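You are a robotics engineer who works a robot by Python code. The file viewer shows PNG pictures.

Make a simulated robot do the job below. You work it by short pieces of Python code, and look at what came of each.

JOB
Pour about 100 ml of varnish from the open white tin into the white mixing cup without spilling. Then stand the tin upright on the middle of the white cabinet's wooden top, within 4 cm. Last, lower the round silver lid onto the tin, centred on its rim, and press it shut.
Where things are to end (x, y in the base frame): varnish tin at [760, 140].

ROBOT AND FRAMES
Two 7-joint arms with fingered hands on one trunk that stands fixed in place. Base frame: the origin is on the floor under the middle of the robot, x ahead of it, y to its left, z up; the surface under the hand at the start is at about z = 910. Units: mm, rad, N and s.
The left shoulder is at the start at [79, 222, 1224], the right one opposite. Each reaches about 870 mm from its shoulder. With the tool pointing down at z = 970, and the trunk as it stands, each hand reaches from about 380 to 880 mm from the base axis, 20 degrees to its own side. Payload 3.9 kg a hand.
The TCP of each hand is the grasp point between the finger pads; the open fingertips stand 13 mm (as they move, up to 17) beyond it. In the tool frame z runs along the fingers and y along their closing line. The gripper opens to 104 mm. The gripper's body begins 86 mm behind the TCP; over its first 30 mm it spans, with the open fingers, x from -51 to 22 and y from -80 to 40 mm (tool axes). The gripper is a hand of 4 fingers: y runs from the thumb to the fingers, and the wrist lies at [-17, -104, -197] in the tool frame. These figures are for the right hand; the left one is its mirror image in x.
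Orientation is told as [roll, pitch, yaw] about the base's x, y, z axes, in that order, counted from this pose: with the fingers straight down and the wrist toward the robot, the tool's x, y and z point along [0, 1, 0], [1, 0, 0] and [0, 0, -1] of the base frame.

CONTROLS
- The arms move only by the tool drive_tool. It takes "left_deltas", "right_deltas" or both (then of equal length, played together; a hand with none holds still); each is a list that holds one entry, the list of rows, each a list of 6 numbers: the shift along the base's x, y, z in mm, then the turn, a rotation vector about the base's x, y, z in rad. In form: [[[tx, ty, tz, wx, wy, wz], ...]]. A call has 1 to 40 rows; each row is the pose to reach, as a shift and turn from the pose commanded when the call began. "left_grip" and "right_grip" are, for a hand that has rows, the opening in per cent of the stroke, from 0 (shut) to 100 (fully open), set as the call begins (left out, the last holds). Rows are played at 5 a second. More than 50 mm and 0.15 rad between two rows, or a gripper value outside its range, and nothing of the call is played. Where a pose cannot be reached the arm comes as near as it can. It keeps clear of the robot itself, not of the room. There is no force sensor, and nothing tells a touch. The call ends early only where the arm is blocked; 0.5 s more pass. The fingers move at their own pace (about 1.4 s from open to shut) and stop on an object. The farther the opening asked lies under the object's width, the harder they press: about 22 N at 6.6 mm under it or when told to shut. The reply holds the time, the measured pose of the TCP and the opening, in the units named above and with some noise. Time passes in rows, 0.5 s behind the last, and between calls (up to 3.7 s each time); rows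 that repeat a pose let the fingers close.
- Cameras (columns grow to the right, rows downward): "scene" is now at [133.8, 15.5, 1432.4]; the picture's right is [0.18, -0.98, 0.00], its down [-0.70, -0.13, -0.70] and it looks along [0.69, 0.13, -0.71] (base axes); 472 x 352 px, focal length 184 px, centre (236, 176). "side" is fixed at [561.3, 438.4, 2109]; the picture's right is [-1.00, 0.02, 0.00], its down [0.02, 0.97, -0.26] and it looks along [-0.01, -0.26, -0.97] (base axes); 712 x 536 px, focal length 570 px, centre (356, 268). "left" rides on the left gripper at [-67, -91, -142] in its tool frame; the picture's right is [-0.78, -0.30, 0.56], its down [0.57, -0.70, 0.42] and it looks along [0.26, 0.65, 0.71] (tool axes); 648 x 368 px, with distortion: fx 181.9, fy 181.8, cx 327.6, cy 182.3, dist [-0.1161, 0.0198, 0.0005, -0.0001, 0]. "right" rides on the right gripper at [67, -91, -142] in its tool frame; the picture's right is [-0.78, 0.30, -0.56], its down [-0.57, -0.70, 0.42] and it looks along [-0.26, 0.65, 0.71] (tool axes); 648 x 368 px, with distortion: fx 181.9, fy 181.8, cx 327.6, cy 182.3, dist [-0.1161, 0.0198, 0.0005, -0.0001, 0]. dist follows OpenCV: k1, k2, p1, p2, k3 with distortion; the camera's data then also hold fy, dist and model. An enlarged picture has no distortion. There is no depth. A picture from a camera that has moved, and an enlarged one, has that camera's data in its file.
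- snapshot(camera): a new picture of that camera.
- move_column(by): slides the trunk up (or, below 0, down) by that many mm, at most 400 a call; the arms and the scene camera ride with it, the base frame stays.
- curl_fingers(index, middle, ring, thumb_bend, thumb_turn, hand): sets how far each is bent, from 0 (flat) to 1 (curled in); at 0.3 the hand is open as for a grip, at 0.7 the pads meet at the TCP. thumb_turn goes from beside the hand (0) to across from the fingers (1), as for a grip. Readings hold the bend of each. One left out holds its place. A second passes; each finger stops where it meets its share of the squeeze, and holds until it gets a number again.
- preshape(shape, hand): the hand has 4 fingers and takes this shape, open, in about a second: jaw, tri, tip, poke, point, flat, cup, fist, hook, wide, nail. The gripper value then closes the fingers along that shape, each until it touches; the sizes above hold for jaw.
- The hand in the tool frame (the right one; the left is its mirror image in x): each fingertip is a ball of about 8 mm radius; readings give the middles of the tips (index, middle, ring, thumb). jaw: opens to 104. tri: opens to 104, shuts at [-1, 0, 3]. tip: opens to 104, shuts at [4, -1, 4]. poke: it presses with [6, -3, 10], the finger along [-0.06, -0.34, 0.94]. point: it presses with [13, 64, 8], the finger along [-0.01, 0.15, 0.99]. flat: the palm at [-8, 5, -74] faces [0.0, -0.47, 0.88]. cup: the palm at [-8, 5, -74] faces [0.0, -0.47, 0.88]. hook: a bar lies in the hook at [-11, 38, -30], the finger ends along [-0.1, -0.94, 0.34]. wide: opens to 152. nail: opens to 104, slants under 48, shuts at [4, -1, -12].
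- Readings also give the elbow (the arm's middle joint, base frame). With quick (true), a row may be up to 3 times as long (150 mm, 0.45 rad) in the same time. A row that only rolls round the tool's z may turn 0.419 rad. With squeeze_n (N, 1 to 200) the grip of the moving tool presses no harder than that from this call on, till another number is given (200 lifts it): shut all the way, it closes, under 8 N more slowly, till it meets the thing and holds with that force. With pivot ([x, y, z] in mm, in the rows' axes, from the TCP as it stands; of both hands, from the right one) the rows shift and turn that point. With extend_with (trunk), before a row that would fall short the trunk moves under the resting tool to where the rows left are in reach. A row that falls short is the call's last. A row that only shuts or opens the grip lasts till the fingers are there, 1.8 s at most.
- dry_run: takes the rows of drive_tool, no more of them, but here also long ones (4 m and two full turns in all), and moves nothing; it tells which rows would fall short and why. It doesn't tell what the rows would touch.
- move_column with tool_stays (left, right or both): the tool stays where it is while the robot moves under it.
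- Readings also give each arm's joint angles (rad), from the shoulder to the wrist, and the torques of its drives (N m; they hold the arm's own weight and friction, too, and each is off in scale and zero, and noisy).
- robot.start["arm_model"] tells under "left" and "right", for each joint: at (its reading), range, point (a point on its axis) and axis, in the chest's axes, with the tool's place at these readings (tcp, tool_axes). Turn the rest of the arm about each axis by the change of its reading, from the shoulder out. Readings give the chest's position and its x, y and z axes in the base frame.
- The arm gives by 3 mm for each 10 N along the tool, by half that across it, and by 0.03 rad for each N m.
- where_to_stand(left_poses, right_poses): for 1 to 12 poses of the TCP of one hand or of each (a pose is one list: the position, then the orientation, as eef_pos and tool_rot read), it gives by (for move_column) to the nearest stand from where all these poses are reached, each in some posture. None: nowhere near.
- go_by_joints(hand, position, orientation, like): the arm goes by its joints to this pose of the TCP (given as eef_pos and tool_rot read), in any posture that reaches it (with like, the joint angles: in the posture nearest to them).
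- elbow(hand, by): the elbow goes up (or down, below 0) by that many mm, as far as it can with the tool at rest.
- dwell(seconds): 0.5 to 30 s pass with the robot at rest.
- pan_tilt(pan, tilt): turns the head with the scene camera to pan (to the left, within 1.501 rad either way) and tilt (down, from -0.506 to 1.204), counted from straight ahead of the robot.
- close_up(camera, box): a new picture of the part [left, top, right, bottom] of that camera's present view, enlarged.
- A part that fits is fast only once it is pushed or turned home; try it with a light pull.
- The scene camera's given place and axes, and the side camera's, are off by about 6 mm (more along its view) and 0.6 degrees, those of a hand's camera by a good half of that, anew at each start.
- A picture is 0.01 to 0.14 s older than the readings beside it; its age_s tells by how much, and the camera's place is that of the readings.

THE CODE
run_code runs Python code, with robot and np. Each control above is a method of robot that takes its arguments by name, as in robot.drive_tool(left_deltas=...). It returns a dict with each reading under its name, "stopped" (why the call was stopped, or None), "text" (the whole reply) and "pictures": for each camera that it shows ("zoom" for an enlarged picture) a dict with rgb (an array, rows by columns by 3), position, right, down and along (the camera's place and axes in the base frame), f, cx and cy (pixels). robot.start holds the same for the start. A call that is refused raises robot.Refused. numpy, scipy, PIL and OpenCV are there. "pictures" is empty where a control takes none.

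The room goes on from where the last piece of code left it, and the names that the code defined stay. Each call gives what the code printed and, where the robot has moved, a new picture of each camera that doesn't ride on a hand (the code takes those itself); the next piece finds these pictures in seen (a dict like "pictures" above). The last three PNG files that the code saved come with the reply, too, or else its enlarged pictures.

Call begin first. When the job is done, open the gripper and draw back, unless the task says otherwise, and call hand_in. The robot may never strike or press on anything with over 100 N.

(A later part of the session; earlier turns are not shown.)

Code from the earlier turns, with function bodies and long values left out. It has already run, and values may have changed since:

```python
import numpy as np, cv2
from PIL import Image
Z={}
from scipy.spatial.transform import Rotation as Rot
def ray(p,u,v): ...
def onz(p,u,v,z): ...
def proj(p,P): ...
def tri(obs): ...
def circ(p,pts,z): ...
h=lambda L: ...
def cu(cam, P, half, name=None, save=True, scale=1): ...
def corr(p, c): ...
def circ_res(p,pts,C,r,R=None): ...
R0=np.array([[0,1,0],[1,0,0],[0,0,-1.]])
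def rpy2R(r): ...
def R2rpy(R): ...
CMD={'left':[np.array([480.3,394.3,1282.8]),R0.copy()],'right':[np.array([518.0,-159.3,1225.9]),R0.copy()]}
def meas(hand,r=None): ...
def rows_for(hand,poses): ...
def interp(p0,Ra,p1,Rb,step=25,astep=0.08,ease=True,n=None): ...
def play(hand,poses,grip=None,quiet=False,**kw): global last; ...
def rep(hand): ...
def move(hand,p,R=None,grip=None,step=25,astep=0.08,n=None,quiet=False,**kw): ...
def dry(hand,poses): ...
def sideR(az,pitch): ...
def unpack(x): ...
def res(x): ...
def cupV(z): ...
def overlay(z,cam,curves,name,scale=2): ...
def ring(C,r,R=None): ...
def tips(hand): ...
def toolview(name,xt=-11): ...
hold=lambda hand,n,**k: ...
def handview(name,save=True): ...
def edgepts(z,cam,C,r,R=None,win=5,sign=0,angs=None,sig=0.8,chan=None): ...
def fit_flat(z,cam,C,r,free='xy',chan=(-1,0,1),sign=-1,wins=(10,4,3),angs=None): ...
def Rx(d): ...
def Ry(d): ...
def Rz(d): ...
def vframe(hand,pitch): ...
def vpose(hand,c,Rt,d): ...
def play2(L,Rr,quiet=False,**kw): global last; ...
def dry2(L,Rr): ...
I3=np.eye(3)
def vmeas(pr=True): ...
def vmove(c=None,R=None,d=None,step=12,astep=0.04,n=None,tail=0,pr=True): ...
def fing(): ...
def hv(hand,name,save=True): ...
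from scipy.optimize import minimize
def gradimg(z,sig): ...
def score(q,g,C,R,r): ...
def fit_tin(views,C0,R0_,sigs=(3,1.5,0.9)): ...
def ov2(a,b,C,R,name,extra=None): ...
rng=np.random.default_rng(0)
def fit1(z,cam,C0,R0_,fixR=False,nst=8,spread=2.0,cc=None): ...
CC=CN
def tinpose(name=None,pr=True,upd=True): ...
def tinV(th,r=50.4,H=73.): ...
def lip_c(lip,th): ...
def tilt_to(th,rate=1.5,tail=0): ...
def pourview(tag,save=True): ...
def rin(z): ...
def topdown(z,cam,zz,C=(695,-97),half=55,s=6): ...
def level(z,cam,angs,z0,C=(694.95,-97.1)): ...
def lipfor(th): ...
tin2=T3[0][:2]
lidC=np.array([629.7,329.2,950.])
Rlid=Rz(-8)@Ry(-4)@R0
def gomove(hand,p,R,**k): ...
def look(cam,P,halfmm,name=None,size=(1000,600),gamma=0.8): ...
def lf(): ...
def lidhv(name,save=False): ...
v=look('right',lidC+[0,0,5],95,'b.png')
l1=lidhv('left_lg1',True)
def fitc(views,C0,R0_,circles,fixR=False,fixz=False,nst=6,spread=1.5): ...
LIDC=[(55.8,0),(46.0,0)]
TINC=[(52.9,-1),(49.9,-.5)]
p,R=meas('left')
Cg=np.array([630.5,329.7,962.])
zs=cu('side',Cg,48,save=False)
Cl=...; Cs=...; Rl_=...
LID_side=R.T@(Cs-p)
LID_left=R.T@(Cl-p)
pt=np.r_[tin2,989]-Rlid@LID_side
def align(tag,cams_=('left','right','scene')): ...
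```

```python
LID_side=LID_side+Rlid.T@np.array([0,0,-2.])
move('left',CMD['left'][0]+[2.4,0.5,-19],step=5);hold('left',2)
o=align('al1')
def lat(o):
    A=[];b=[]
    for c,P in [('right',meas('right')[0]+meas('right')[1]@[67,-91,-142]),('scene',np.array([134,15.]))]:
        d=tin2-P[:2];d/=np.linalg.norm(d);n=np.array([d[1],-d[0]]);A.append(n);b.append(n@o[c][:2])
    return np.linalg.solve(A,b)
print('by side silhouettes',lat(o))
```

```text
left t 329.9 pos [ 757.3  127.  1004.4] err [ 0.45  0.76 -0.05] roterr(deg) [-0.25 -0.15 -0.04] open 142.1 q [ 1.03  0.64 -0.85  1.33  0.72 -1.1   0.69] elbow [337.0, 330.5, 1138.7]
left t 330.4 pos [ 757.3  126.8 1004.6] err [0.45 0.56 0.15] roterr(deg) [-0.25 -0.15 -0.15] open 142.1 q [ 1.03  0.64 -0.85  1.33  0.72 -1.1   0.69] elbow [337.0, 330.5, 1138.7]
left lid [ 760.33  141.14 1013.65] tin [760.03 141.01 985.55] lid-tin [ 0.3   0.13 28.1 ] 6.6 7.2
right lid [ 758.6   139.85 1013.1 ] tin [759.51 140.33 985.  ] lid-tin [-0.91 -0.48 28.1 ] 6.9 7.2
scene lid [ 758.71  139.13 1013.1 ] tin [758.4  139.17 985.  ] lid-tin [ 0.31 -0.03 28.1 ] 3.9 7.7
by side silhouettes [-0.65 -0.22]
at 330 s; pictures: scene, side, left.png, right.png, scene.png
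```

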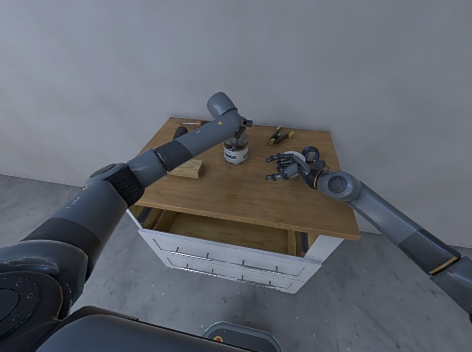

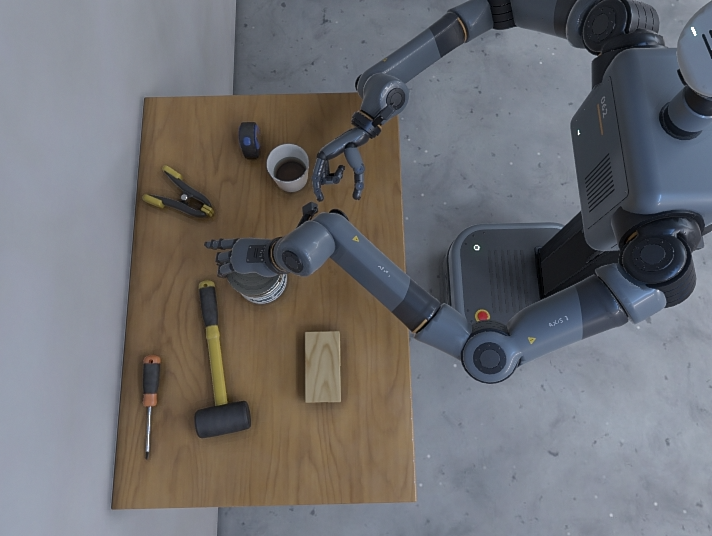

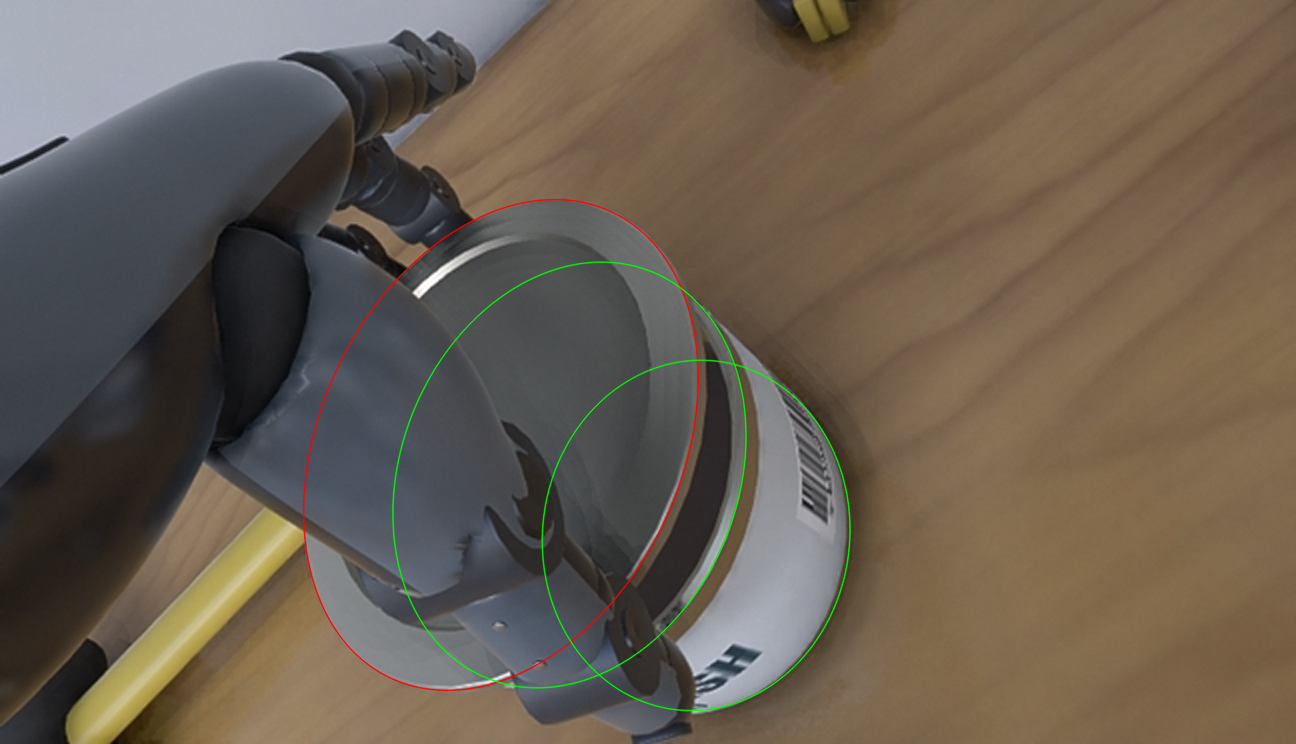

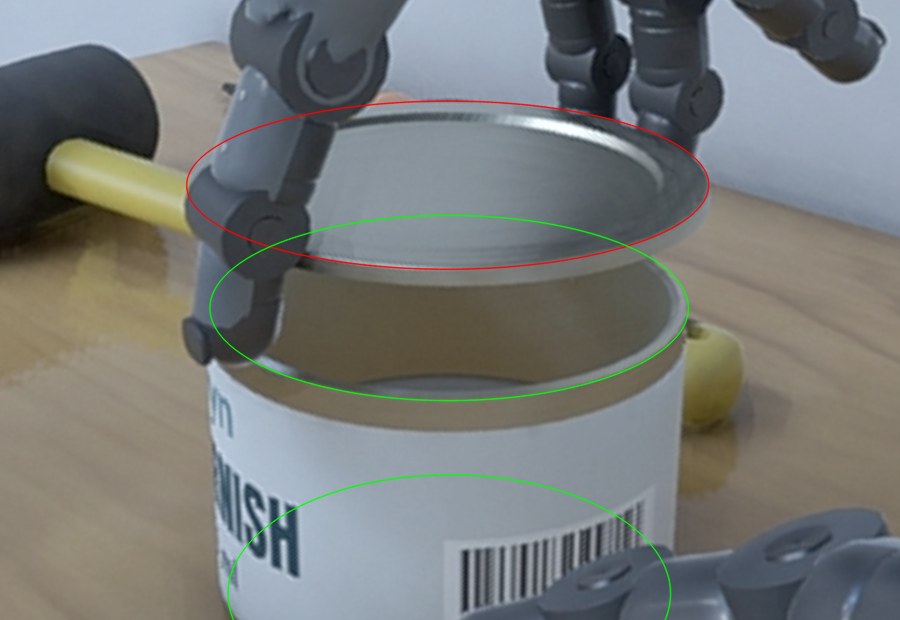

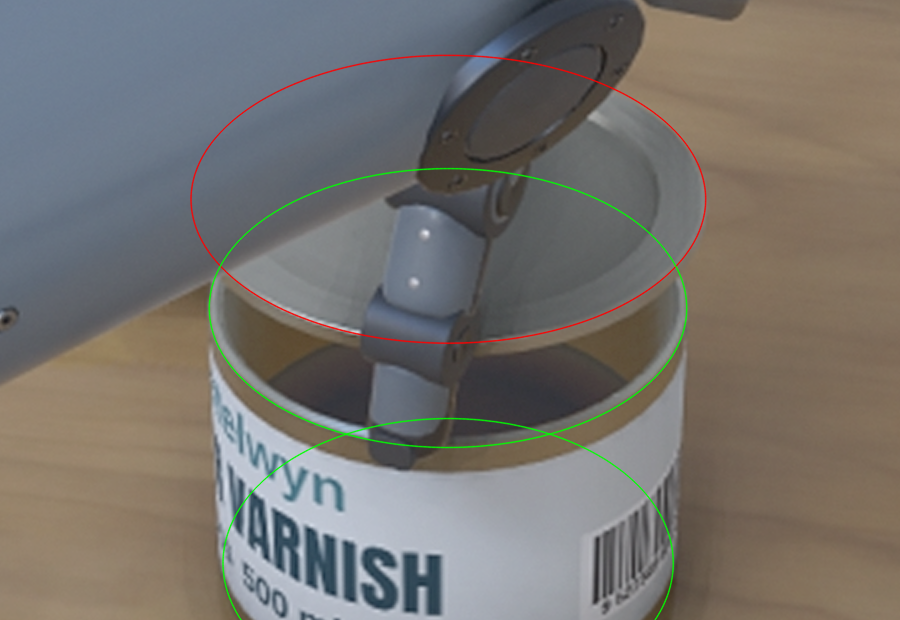

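```python
for dz in [-9,-10]:
    move('left',CMD['left'][0]+[0.1,0,dz],n=7);hold('left',1,quiet=True);lf()
o=align('al2');print(lat(o))
```

```text
left t 332.1 pos [758.4 126.9 995.6] err [1.45 0.66 0.15] roterr(deg) [-0.25 -0.15 -0.15] open 142.1 q [ 1.02  0.63 -0.85  1.32  0.71 -1.09  0.69] elbow [340.0, 325.0, 1135.8]
[[11.4, 62.1, 3.8], [35.3, 59.9, 0.5], [0.6, -61.3, 0.3]] [0.01, 0.29, 0.3, 0.08, 0.98] r [277.27 261.2  205.  ] z [996.29 999.33 990.83]
left t 334.4 pos [757.5 125.  984.1] err [ 0.45 -1.24 -1.35] roterr(deg) [-0.25 -0.15 -0.15] open 142.1 q [ 1.01  0.62 -0.86  1.31  0.7  -1.07  0.69] elbow [334.8, 327.6, 1130.7]
[[11.4, 62.1, 3.8], [35.3, 59.9, 0.5], [0.6, -61.3, 0.3]] [0.01, 0.29, 0.3, 0.08, 0.98] r [277.67 261.47 206.15] z [984.89 987.93 979.43]
left lid [760.3  140.52 994.2 ] tin [760.04 140.72 986.5 ] lid-tin [ 0.26 -0.2   7.7 ] 6.6 7.0
right lid [761.92 141.82 992.7 ] tin [770.59 144.72 985.  ] lid-tin [-8.67 -2.9   7.7 ] 7.3 8.3
scene lid [760.54 138.75 992.7 ] tin [763.99 139.77 985.  ] lid-tin [-3.45 -1.02  7.7 ] 3.9 7.2
[-7.56 -1.84]
at 335 s; pictures: scene, side, left.png, right.png, scene.png
```

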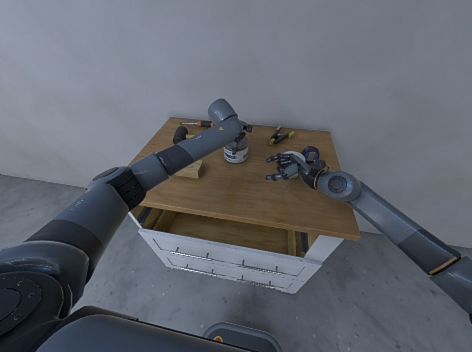

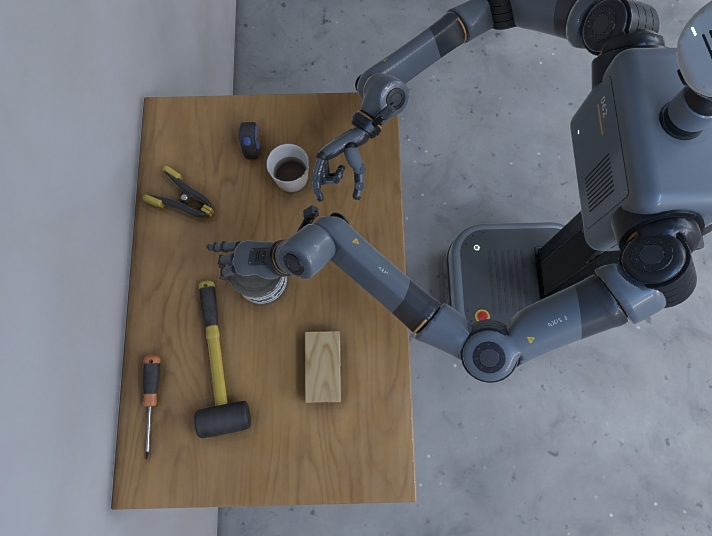

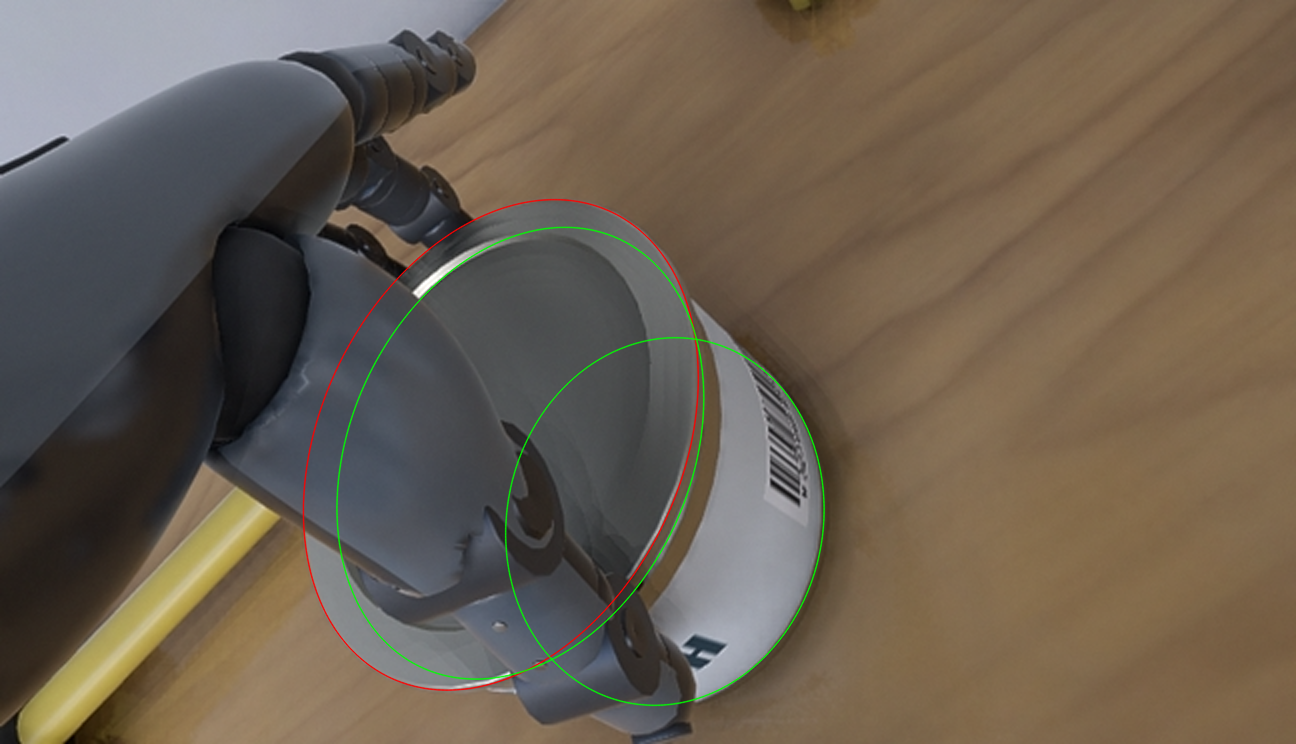

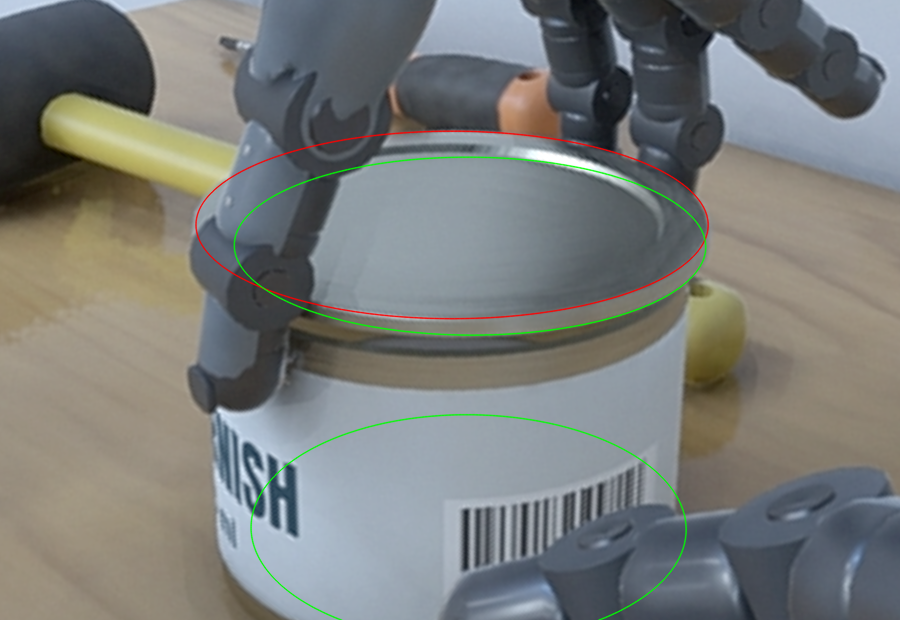

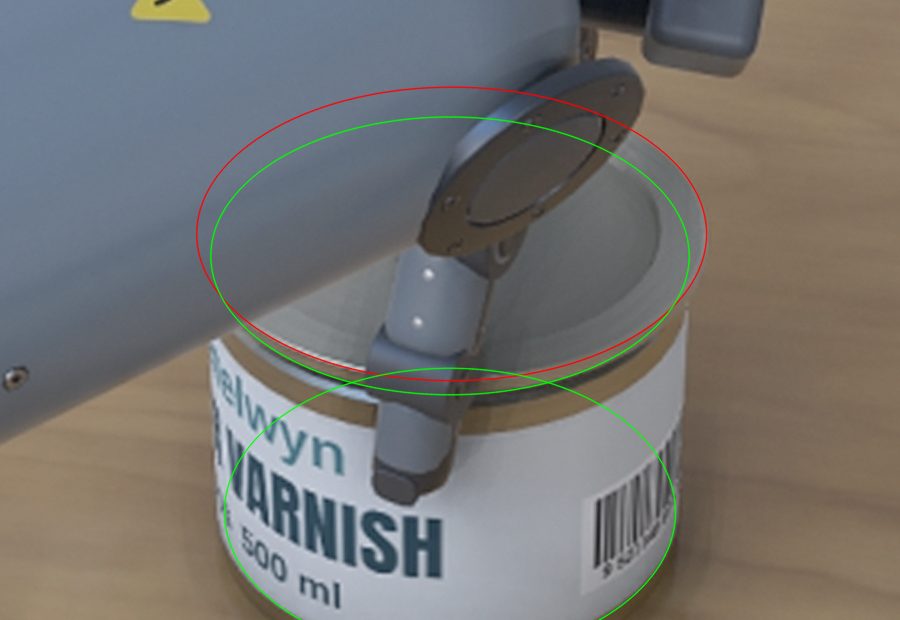

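```python
move('left',CMD['left'][0]+[-0.2,0.6,-5.5],n=7);hold('left',3);lf()
v=look('right',np.r_[tin2,975],90,'a.png',size=(900,560))
last=robot.curl_fingers(middle=0.25,ring=0.26,thumb_bend=0.22,hand='left');lf()
last=robot.curl_fingers(middle=0.17,ring=0.19,thumb_bend=0.08,hand='left');lf()
move('left',CMD['left'][0]+[0,0,60],step=10)
move('left',[640,270,1130],step=22)
v=look('right',np.r_[tin2,975],90,'b.png',size=(900,560))
def lidcheck(tag):
    zs=cu('side',np.r_[tin2,960],48,'side_'+tag,save=False)
    Cl,Rl,s=fitc([(zs,'side')],np.r_[tin2,989],I3,[(55.8,0),(45.8,0)],fixR=True,fixz=True)
    b=fit_flat(zs,'side',np.r_[tin2,910.5],52.6,'xy',chan=(1,1,1),sign=-1,wins=(6,4),angs=np.arange(70,185,3))
    b0=fit_flat(Z['side_t3'],'side',np.r_[tin2,910.5],52.6,'xy',chan=(1,1,1),sign=-1,wins=(6,4),angs=np.arange(70,185,3))
    print('lid',Cl,'tin (open)',tin2,'foot now',b[0],'foot before',b0[0])
    overlay(zs,'side',[(ring(Cl,55.8),(255,0,0))],'c.png',1)
    return Cl
Cl=lidcheck('lid3')
```

```text
left t 336.1 pos [756.6 126.4 980.8] err [-0.25 -0.44  0.85] roterr(deg) [-0.25 -0.15 -0.04] open 142.1 q [ 1.    0.62 -0.86  1.31  0.69 -1.06  0.69] elbow [335.6, 326.7, 1127.0]
left t 336.8 pos [756.5 126.4 980.9] err [-0.35 -0.44  0.95] roterr(deg) [-0.25 -0.15 -0.15] open 142.1 q [ 1.    0.62 -0.86  1.31  0.69 -1.06  0.69] elbow [335.6, 326.7, 1127.0]
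[[11.4, 62.1, 3.8], [35.3, 59.9, 0.5], [0.6, -61.3, 0.3]] [0.01, 0.29, 0.3, 0.08, 0.98] r [276.11 259.93 204.63] z [981.59 984.63 976.13]
[[11.3, 67.6, 3.4], [34.4, 65.8, -2.0], [-1.2, -64.6, -0.8]] [0.01, 0.25, 0.26, 0.22, 0.97] r [280.46 265.14 204.73] z [982.39 987.56 976.99]
[[10.7, 79.0, -0.6], [36.4, 75.0, -6.0], [-2.0, -75.6, -6.0]] [0.01, 0.18, 0.19, 0.09, 0.95] r [289.65 271.45 200.73] z [987.12 992.11 981.28]
left t 341.4 pos [ 756.3  127.2 1040. ] err [-0.55  0.36  0.05] roterr(deg) [-0.25 -0.15 -0.04] open 153.8 q [ 1.07  0.65 -0.81  1.35  0.75 -1.17  0.67] elbow [343.4, 330.0, 1152.4]
left t 344.9 pos [ 638.6  270.9 1130.1] err [-1.4  0.9  0.1] roterr(deg) [-0.25 -0.15 -0.15] open 154.2 q [ 0.77  1.17 -0.45  1.92  1.05 -1.33  0.61] elbow [241.6, 461.5, 1177.1]
lid [758.93 138.2  989.  ] tin (open) [758.12 138.55] foot now [758.29 137.71 910.5 ] foot before [758.39 137.82 910.5 ]
at 345 s; pictures: scene, side, a.png, b.png, c.png
```

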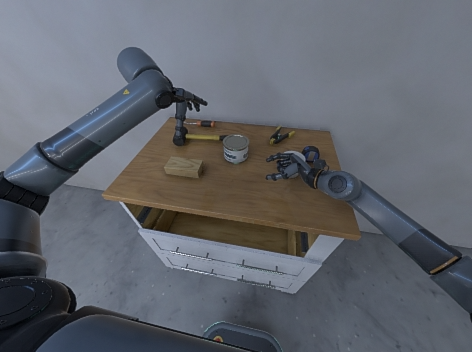

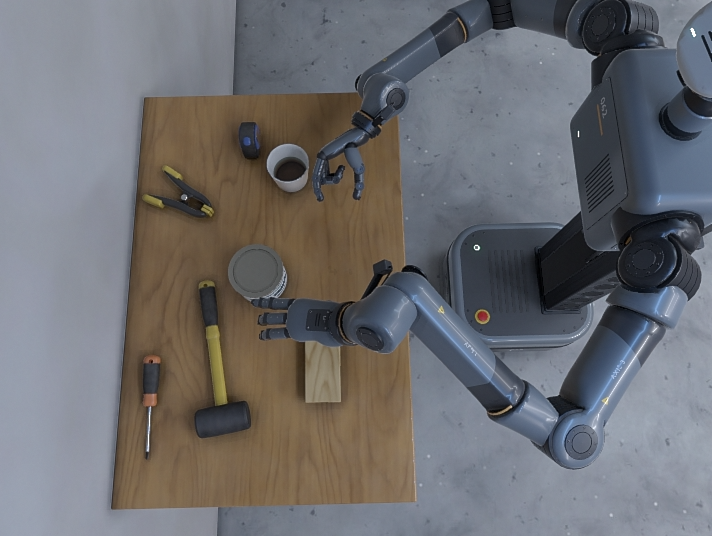

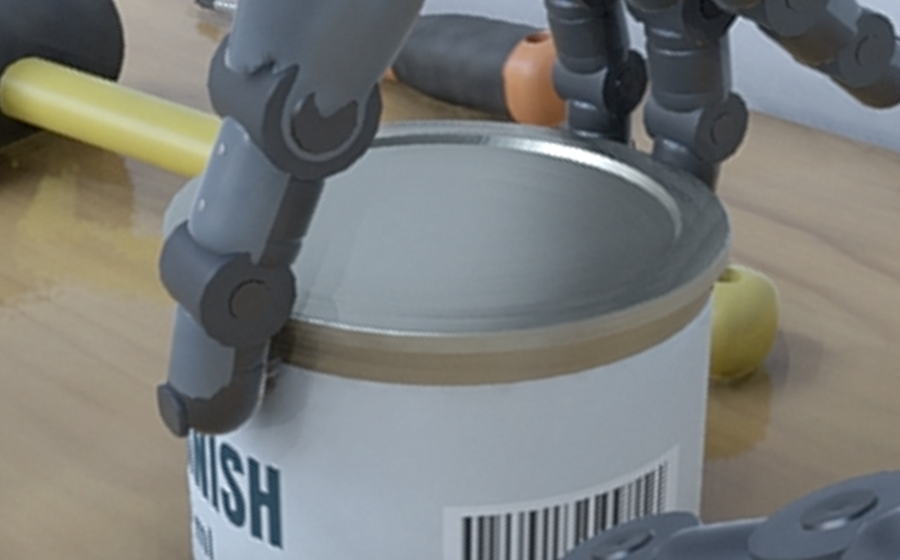

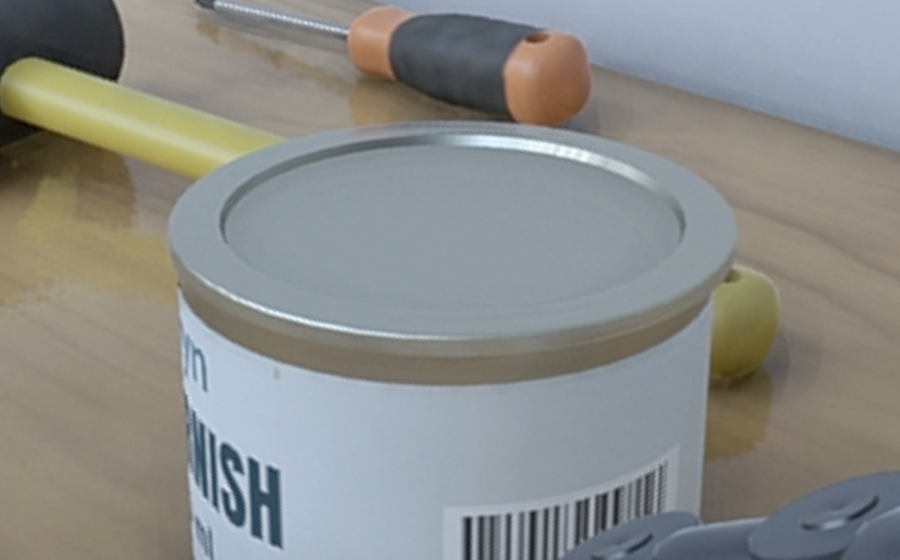

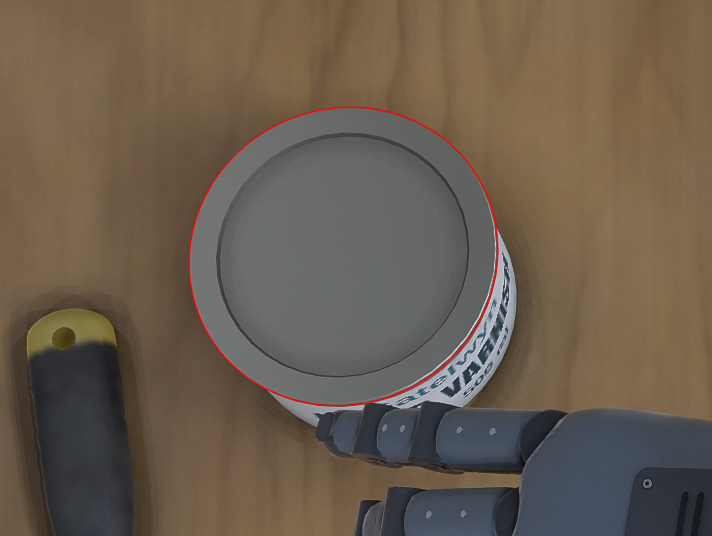

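```python
AM=robot.start['arm_model']
def jac(hand,r=None):
    r=r or last;m=AM[hand];dq=np.array(r[hand+'_joint angles'])-m['at']
    P=np.array(m['point'],float);A=np.array(m['axis'],float);t=np.array(m['tcp'],float)
    for i in range(7):
        Rm=Rot.from_rotvec(A[i]/np.linalg.norm(A[i])*dq[i]).as_matrix();o=P[i].copy()
        P[i+1:]=(P[i+1:]-o)@Rm.T+o;A[i+1:]=A[i+1:]@Rm.T;t=Rm@(t-o)+o
    return np.cross(A,(t-P)/1000)   # 7x3: torque per unit force
def force(hand,tau0):
    return np.linalg.lstsq(jac(hand),np.array(last[hand+'_joint torques'])-tau0,rcond=None)[0]
last=robot.preshape(shape='jaw',hand='left')
hold('left',8,grip=0,squeeze_n=200);print(last['left_fingertips'])
tp=np.array(last['left_fingertips']);cen=tp[[0,1,3]].mean(0)
Rp=Rz(-8)@R0
pp=np.r_[Cl[:2],986.5+8]-Rp@cen;print(pp)
gomove('left',pp+[0,0,50],Rp)
move('left',pp+[0,0,6],step=8);hold('left',2)
tau0=np.array(last['left_joint torques']);e0=meas('left')[0]-CMD['left'][0]
vref=look('right',np.r_[tin2,980],75,'a.png',size=(900,500))
def lidz(v):
    C,Rr,s=fitc([(v['raw'],'right')],LR0,I3,[(55.8,0),(45.8,0)],nst=3,spread=0.6);return C,np.degrees(Rr[:2,2])
LR0=np.r_[760.5,140,989.];print(lidz(vref))
def pstep(dz):
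    ok=move('left',pp+[0,0,dz],n=4,quiet=True) and hold('left',3,quiet=True)
    e=meas('left')[0]-CMD['left'][0]-e0
    print('dz',dz,'give',e,'~N %.0f'%(e[2]/0.3),'F by torques',force('left',tau0),'tips z',tips('left')[:,2],'xy',tips('left')[[0,1,3],:2].mean(0));return ok
for dz in [2,-1,-4,-7]:
    if not pstep(dz):break
v=look('right',np.r_[tin2,980],75,'b.png',size=(900,500));print(lidz(v))
```

```text
left t 350.7 pos [ 638.6  271.  1130.2] err [-1.4  1.   0.2] roterr(deg) [-0.25 -0.15 -0.15] open 0.1 q [ 0.77  1.17 -0.45  1.92  1.05 -1.33  0.61] elbow [241.6, 461.5, 1177.1]
[[-7.4, 3.8, 4.1], [11.0, 1.6, 3.3], [30.9, 5.6, 1.7], [1.2, -3.1, 1.8]]
[757.95 136.73 997.57]
left t 353.6 pos [ 758.7  137.  1048.9] err [0.75 0.27 1.33] roterr(deg) [-0.02 -0.17  0.09] open 0.1 q [ 1.13  0.64 -0.81  1.28  0.84 -1.23  0.6 ] elbow [348.0, 322.7, 1167.0]
left t 355.5 pos [ 758.3  137.6 1003.5] err [ 0.35  0.87 -0.07] roterr(deg) [-0.02 -0.17  0.09] open 0.1 q [ 1.08  0.63 -0.85  1.26  0.81 -1.15  0.62] elbow [345.7, 322.5, 1149.6]
left t 356.0 pos [ 758.1  137.6 1003.5] err [ 0.15  0.87 -0.07] roterr(deg) [-0.02 -0.17  0.09] open 0.1 q [ 1.08  0.63 -0.85  1.26  0.81 -1.15  0.62] elbow [345.7, 322.5, 1149.6]
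(array([759.22, 138.96, 988.86]), array([ 0.31, -0.13]))
dz 2 give [ 0.8 -2.1  1.6] ~N 5 F by torques [ 1.44 -1.25 -4.05] tips z [997.34 997.78 999.34 999.28] xy [759.5  137.02]
dz -1 give [ 0.8 -2.1  4.4] ~N 15 F by torques [-1.36  0.04 -6.27] tips z [997.13 997.59 999.17 999.08] xy [759.5  137.03]
dz -4 give [ 0.9 -2.1  7.3] ~N 24 F by torques [  0.2   -0.16 -11.43] tips z [997.05 997.5  999.11 998.96] xy [759.62 137.02]
dz -7 give [ 0.8 -2.1 10.2] ~N 34 F by torques [ -0.55  -0.91 -16.55] tips z [996.98 997.9  998.94 998.84] xy [760.08 136.87]
(array([760.21, 139.7 , 988.14]), array([-0.19, -0.22]))
at 363 s; pictures: scene, side, a.png, b.png
```

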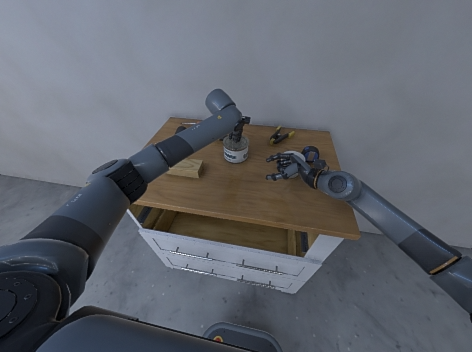

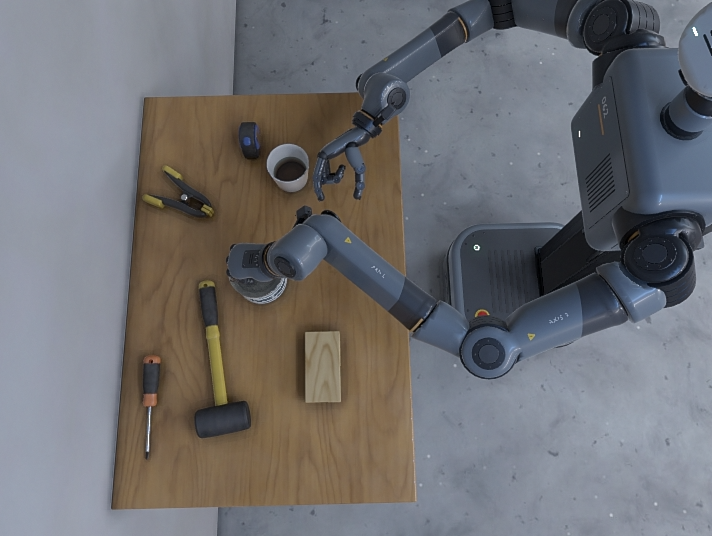

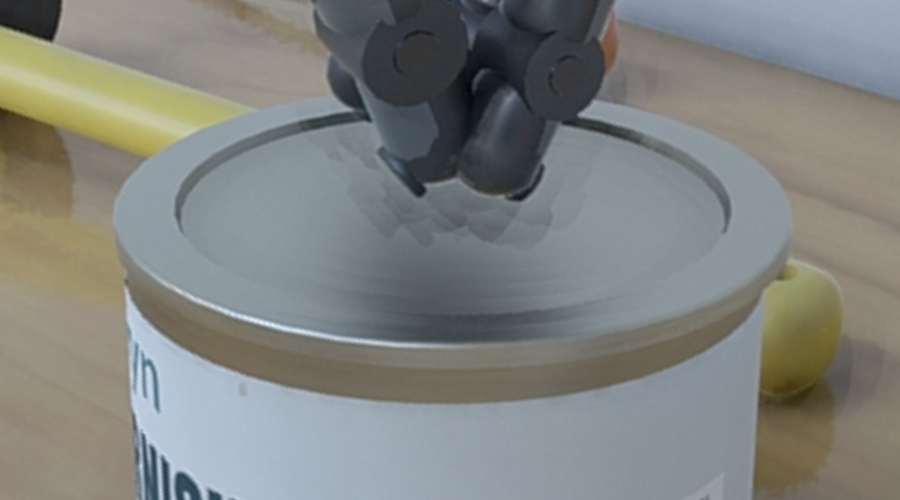

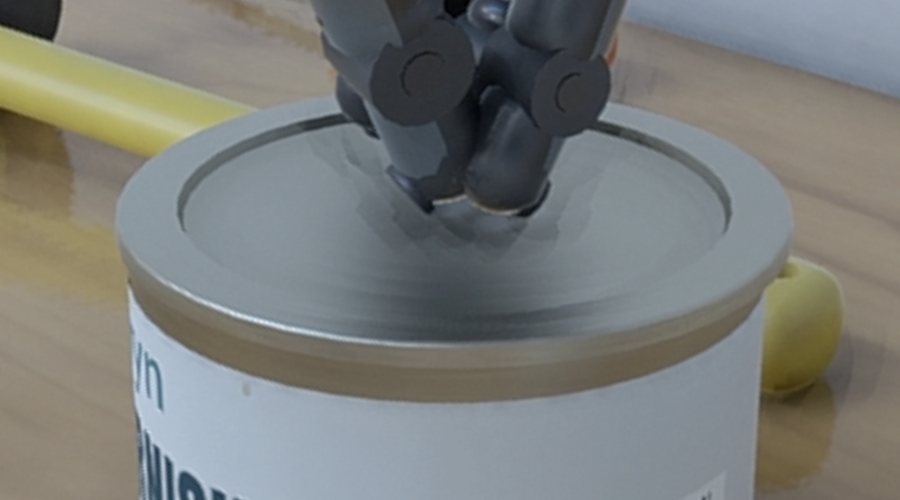

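```python
for dz in [-9.5,-12,-14.5]:
    if not pstep(dz):break
last=robot.dwell(seconds=1.5);print(meas('left')[0]-CMD['left'][0]-e0,force('left',tau0),last['left_fingertips'],last['chest position'])
v=look('right',np.r_[tin2,980],75,'b.png',size=(900,500));print(lidz(v))
move('left',pp+[0,0,6],step=4);hold('left',2)
v2=look('right',np.r_[tin2,980],75,'c.png',size=(900,500));print(lidz(v2))
```

```text
dz -9.5 give [-0.8 -1.6 12.6] ~N 42 F by torques [  0.88  -2.68 -20.65] tips z [997.17 997.2  998.91 998.74] xy [758.17 138.02]
dz -12 give [-0.8 -1.6 15.1] ~N 50 F by torques [  1.64  -3.68 -23.6 ] tips z [997.19 997.19 998.89 998.73] xy [758.18 138.02]
dz -14.5 give [-0.7 -1.7 17.5] ~N 58 F by torques [  0.98  -3.98 -27.74] tips z [997.09 997.1  998.83 999.21] xy [758.1  138.08]
[-0.7 -1.8 17.5] [  1.95  -4.23 -28.37] [[-6.4, 3.0, 3.5], [11.6, 1.7, 3.4], [30.9, 5.6, 1.7], [1.6, -3.7, 1.2]] [-4.1, 0.8, 1227.5]
(array([758.46, 139.95, 989.  ]), array([ 0.31, -0.21]))
left t 370.9 pos [ 758.8  135.8 1003.4] err [ 0.85 -0.93 -0.17] roterr(deg) [-0.01 -0.06  0.09] open 0.1 q [ 1.08  0.62 -0.84  1.26  0.8  -1.15  0.62] elbow [345.6, 321.7, 1147.8]
left t 371.3 pos [ 759.   136.1 1003.3] err [ 1.05 -0.63 -0.27] roterr(deg) [-0.01 -0.06  0.09] open 0.1 q [ 1.08  0.62 -0.84  1.26  0.8  -1.15  0.62] elbow [345.6, 321.7, 1147.8]
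(array([759.48, 139.74, 987.96]), array([ 0.37, -0.05]))
at 371 s; pictures: scene, side, b.png, c.png
```

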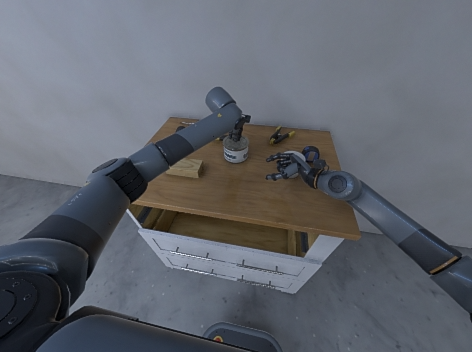

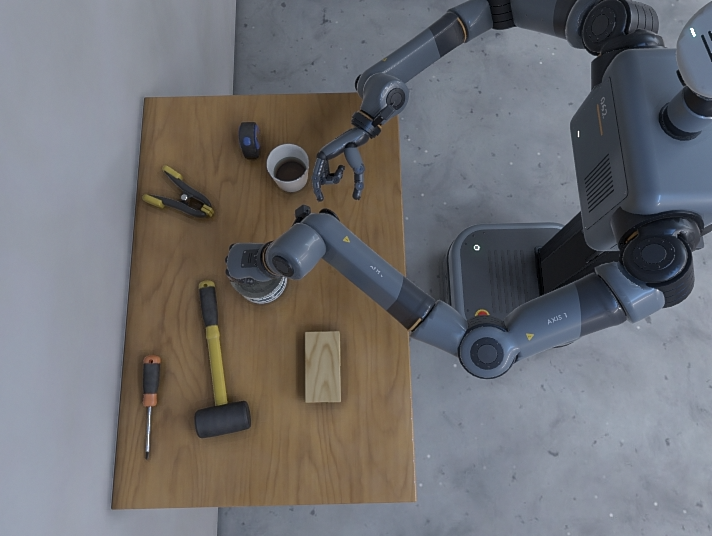

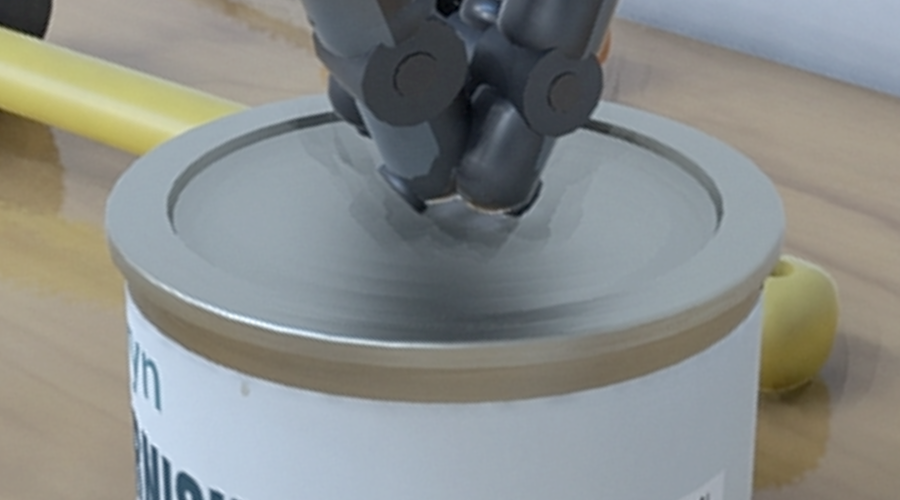

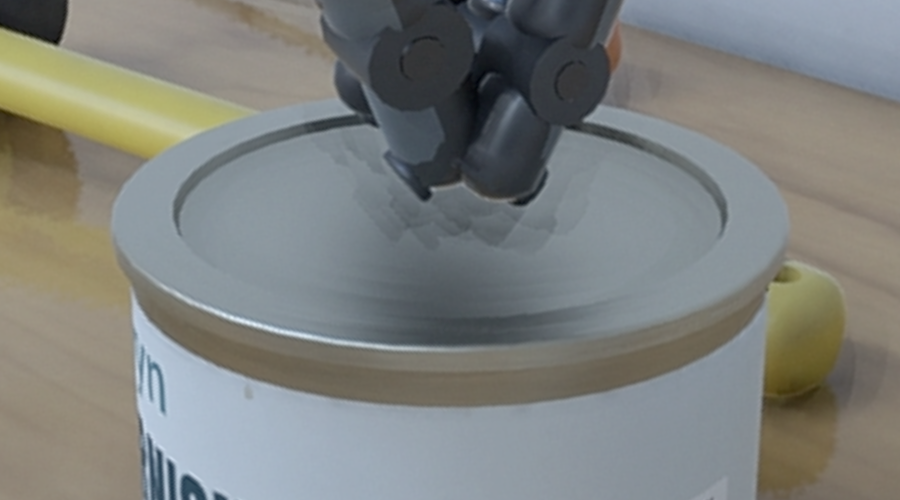

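```python
move('left',CMD['left'][0]+[0,0,50],step=12)
move('left',[630,290,1130],Rlid,step=22)
Cl2=lidcheck('lid4')
last=robot.preshape(shape='wide',hand='left')
last=robot.curl_fingers(index=0.05,middle=0.15,ring=0.17,thumb_bend=0.04,thumb_turn=1.0,hand='left')
pl=np.array([756.6,126.4,980.0])+np.r_[Cl2[:2]-Cl[:2],0]
gomove('left',pl+[0,0,50],Rlid)
move('left',pl,step=8);hold('left',2,squeeze_n=10)
last=robot.curl_fingers(middle=0.225,ring=0.25,thumb_bend=0.19,hand='left')
last=robot.curl_fingers(middle=0.265,ring=0.28,thumb_bend=0.235,hand='left');lf()
last=robot.curl_fingers(middle=0.325,ring=0.34,thumb_bend=0.31,hand='left');last=robot.dwell(seconds=1);lf()
va=look('right',np.r_[tin2,955],100,'a.png',size=(900,640))
```

```text
left t 373.2 pos [ 757.2  136.6 1054.9] err [-0.75 -0.13  1.33] roterr(deg) [-0.02 -0.17  0.09] open 0.1 q [ 1.14  0.64 -0.8   1.28  0.84 -1.24  0.6 ] elbow [351.7, 322.3, 1166.5]
left t 376.5 pos [ 630.7  289.2 1130.2] err [ 0.7 -0.8  0.2] roterr(deg) [-0.24  0.37  0.07] open 0.1 q [ 0.72  1.22 -0.4   1.93  1.09 -1.32  0.58] elbow [227.2, 469.3, 1184.3]
lid [757.86 138.48 989.  ] tin (open) [758.12 138.55] foot now [758.26 137.57 910.5 ] foot before [758.39 137.82 910.5 ]
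left t 381.9 pos [ 755.2  126.8 1029.7] err [-0.33  0.13 -0.3 ] roterr(deg) [-0.13 -0.11  0.09] open 152.8 q [ 1.06  0.65 -0.82  1.35  0.74 -1.16  0.68] elbow [340.7, 327.4, 1145.7]
left t 384.4 pos [755.  127.6 980.3] err [-0.53  0.93  0.3 ] roterr(deg) [-0.13 -0.11  0.09] open 152.8 q [ 0.99  0.62 -0.85  1.32  0.68 -1.07  0.69] elbow [332.1, 328.7, 1126.0]
left t 384.9 pos [755.  127.7 980.4] err [-0.53  1.03  0.4 ] roterr(deg) [-0.13 -0.11  0.09] open 149.9 q [ 0.99  0.62 -0.85  1.32  0.68 -1.07  0.69] elbow [332.1, 328.7, 1126.0]
[[11.4, 66.6, 2.7], [35.3, 63.2, -0.6], [0.0, -63.0, 0.3]] [0.07, 0.26, 0.28, 0.15, 0.97] r [277.46 260.41 202.95] z [982.48 985.47 975.57]
[[10.1, 62.0, 2.9], [35.0, 59.3, 0.4], [1.1, -60.5, -0.5]] [0.07, 0.29, 0.31, 0.35, 0.98] r [274.75 257.44 203.46] z [981.89 984.14 976.6 ]
at 389 s; pictures: scene, side, c.png, a.png
```

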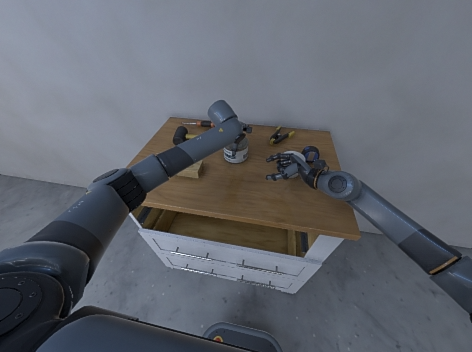

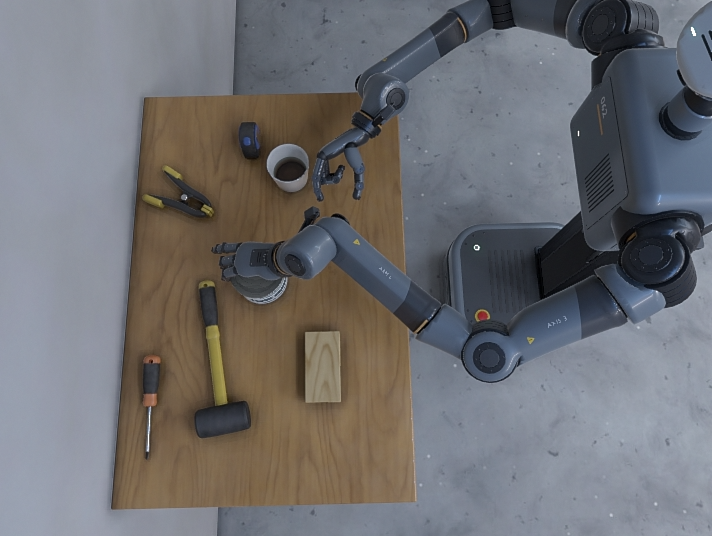

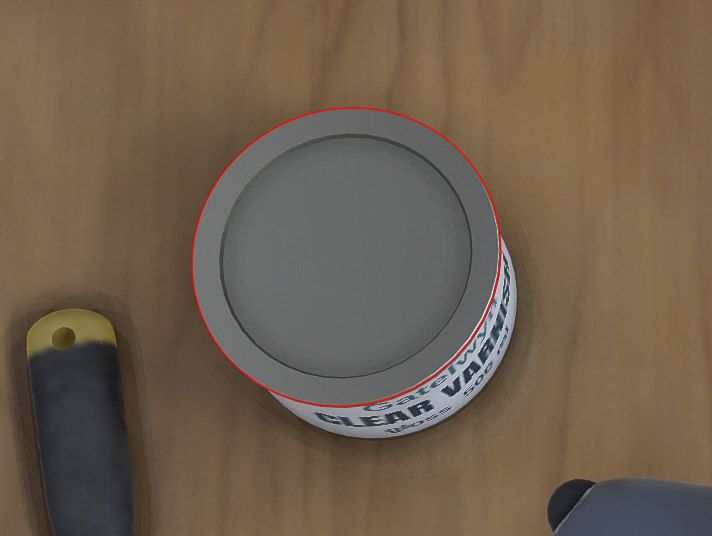

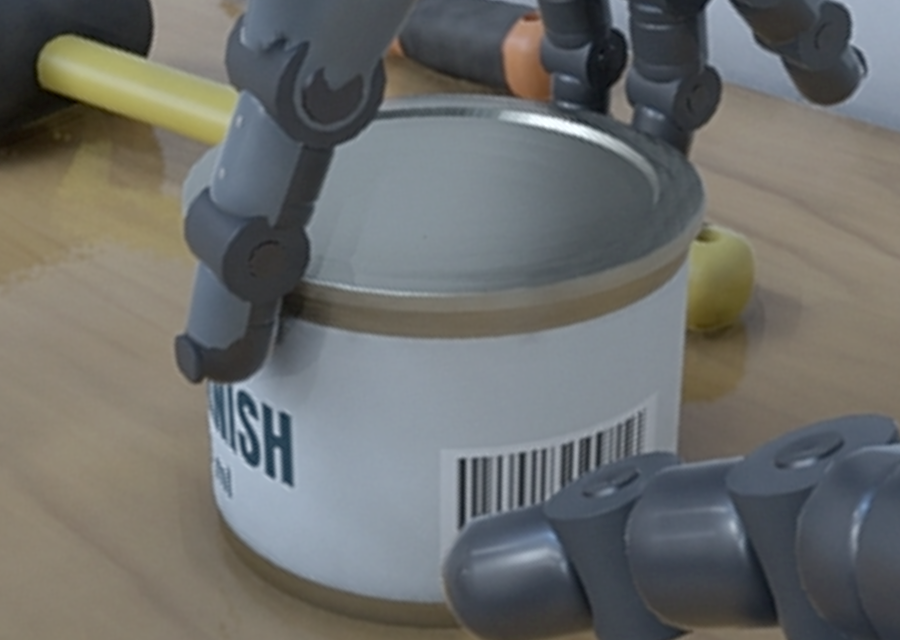

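```python
move('left',CMD['left'][0]+[0,0,5],n=6);hold('left',2);lf()
vb=look('right',np.r_[tin2,955],100,'b.png',size=(900,640))
move('left',CMD['left'][0]+[0,0,-5.3],n=7);hold('left',2);lf()
Image.fromarray(np.hstack([va['rgb'][:,130:780],vb['rgb'][:,130:780]])).save('b.png')
```

```text
left t 390.7 pos [755.1 127.9 982. ] err [-0.43  1.23 -3.  ] roterr(deg) [-0.31 -0.14  0.13] open 137.3 q [ 1.    0.62 -0.85  1.32  0.69 -1.08  0.69] elbow [334.5, 328.5, 1126.2]
left t 391.2 pos [755.7 125.9 983.8] err [ 0.17 -0.77 -1.2 ] roterr(deg) [-0.31 -0.14  0.13] open 137.3 q [ 1.    0.62 -0.85  1.32  0.69 -1.08  0.69] elbow [334.5, 328.5, 1126.2]
[[10.1, 62.0, 2.9], [35.0, 59.3, 0.4], [1.1, -60.5, -0.5]] [0.07, 0.29, 0.31, 0.35, 0.98] r [276.37 259.04 204.99] z [985.38 987.55 979.88]
left t 393.5 pos [755.6 127.  979.5] err [ 0.07  0.33 -0.2 ] roterr(deg) [-0.18 -0.04  0.14] open 137.3 q [ 1.    0.61 -0.85  1.31  0.68 -1.08  0.69] elbow [334.2, 324.4, 1125.6]
left t 393.9 pos [755.6 127.  979.5] err [ 0.07  0.33 -0.2 ] roterr(deg) [-0.03  0.22  0.03] open 137.3 q [ 1.    0.61 -0.85  1.31  0.68 -1.08  0.69] elbow [335.6, 324.2, 1128.1]
[[10.1, 62.0, 2.9], [35.0, 59.3, 0.4], [1.1, -60.5, -0.5]] [0.07, 0.29, 0.31, 0.35, 0.98] r [275.59 258.36 203.8 ] z [980.69 982.98 976.01]
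at 394 s; pictures: scene, side, b.png
```

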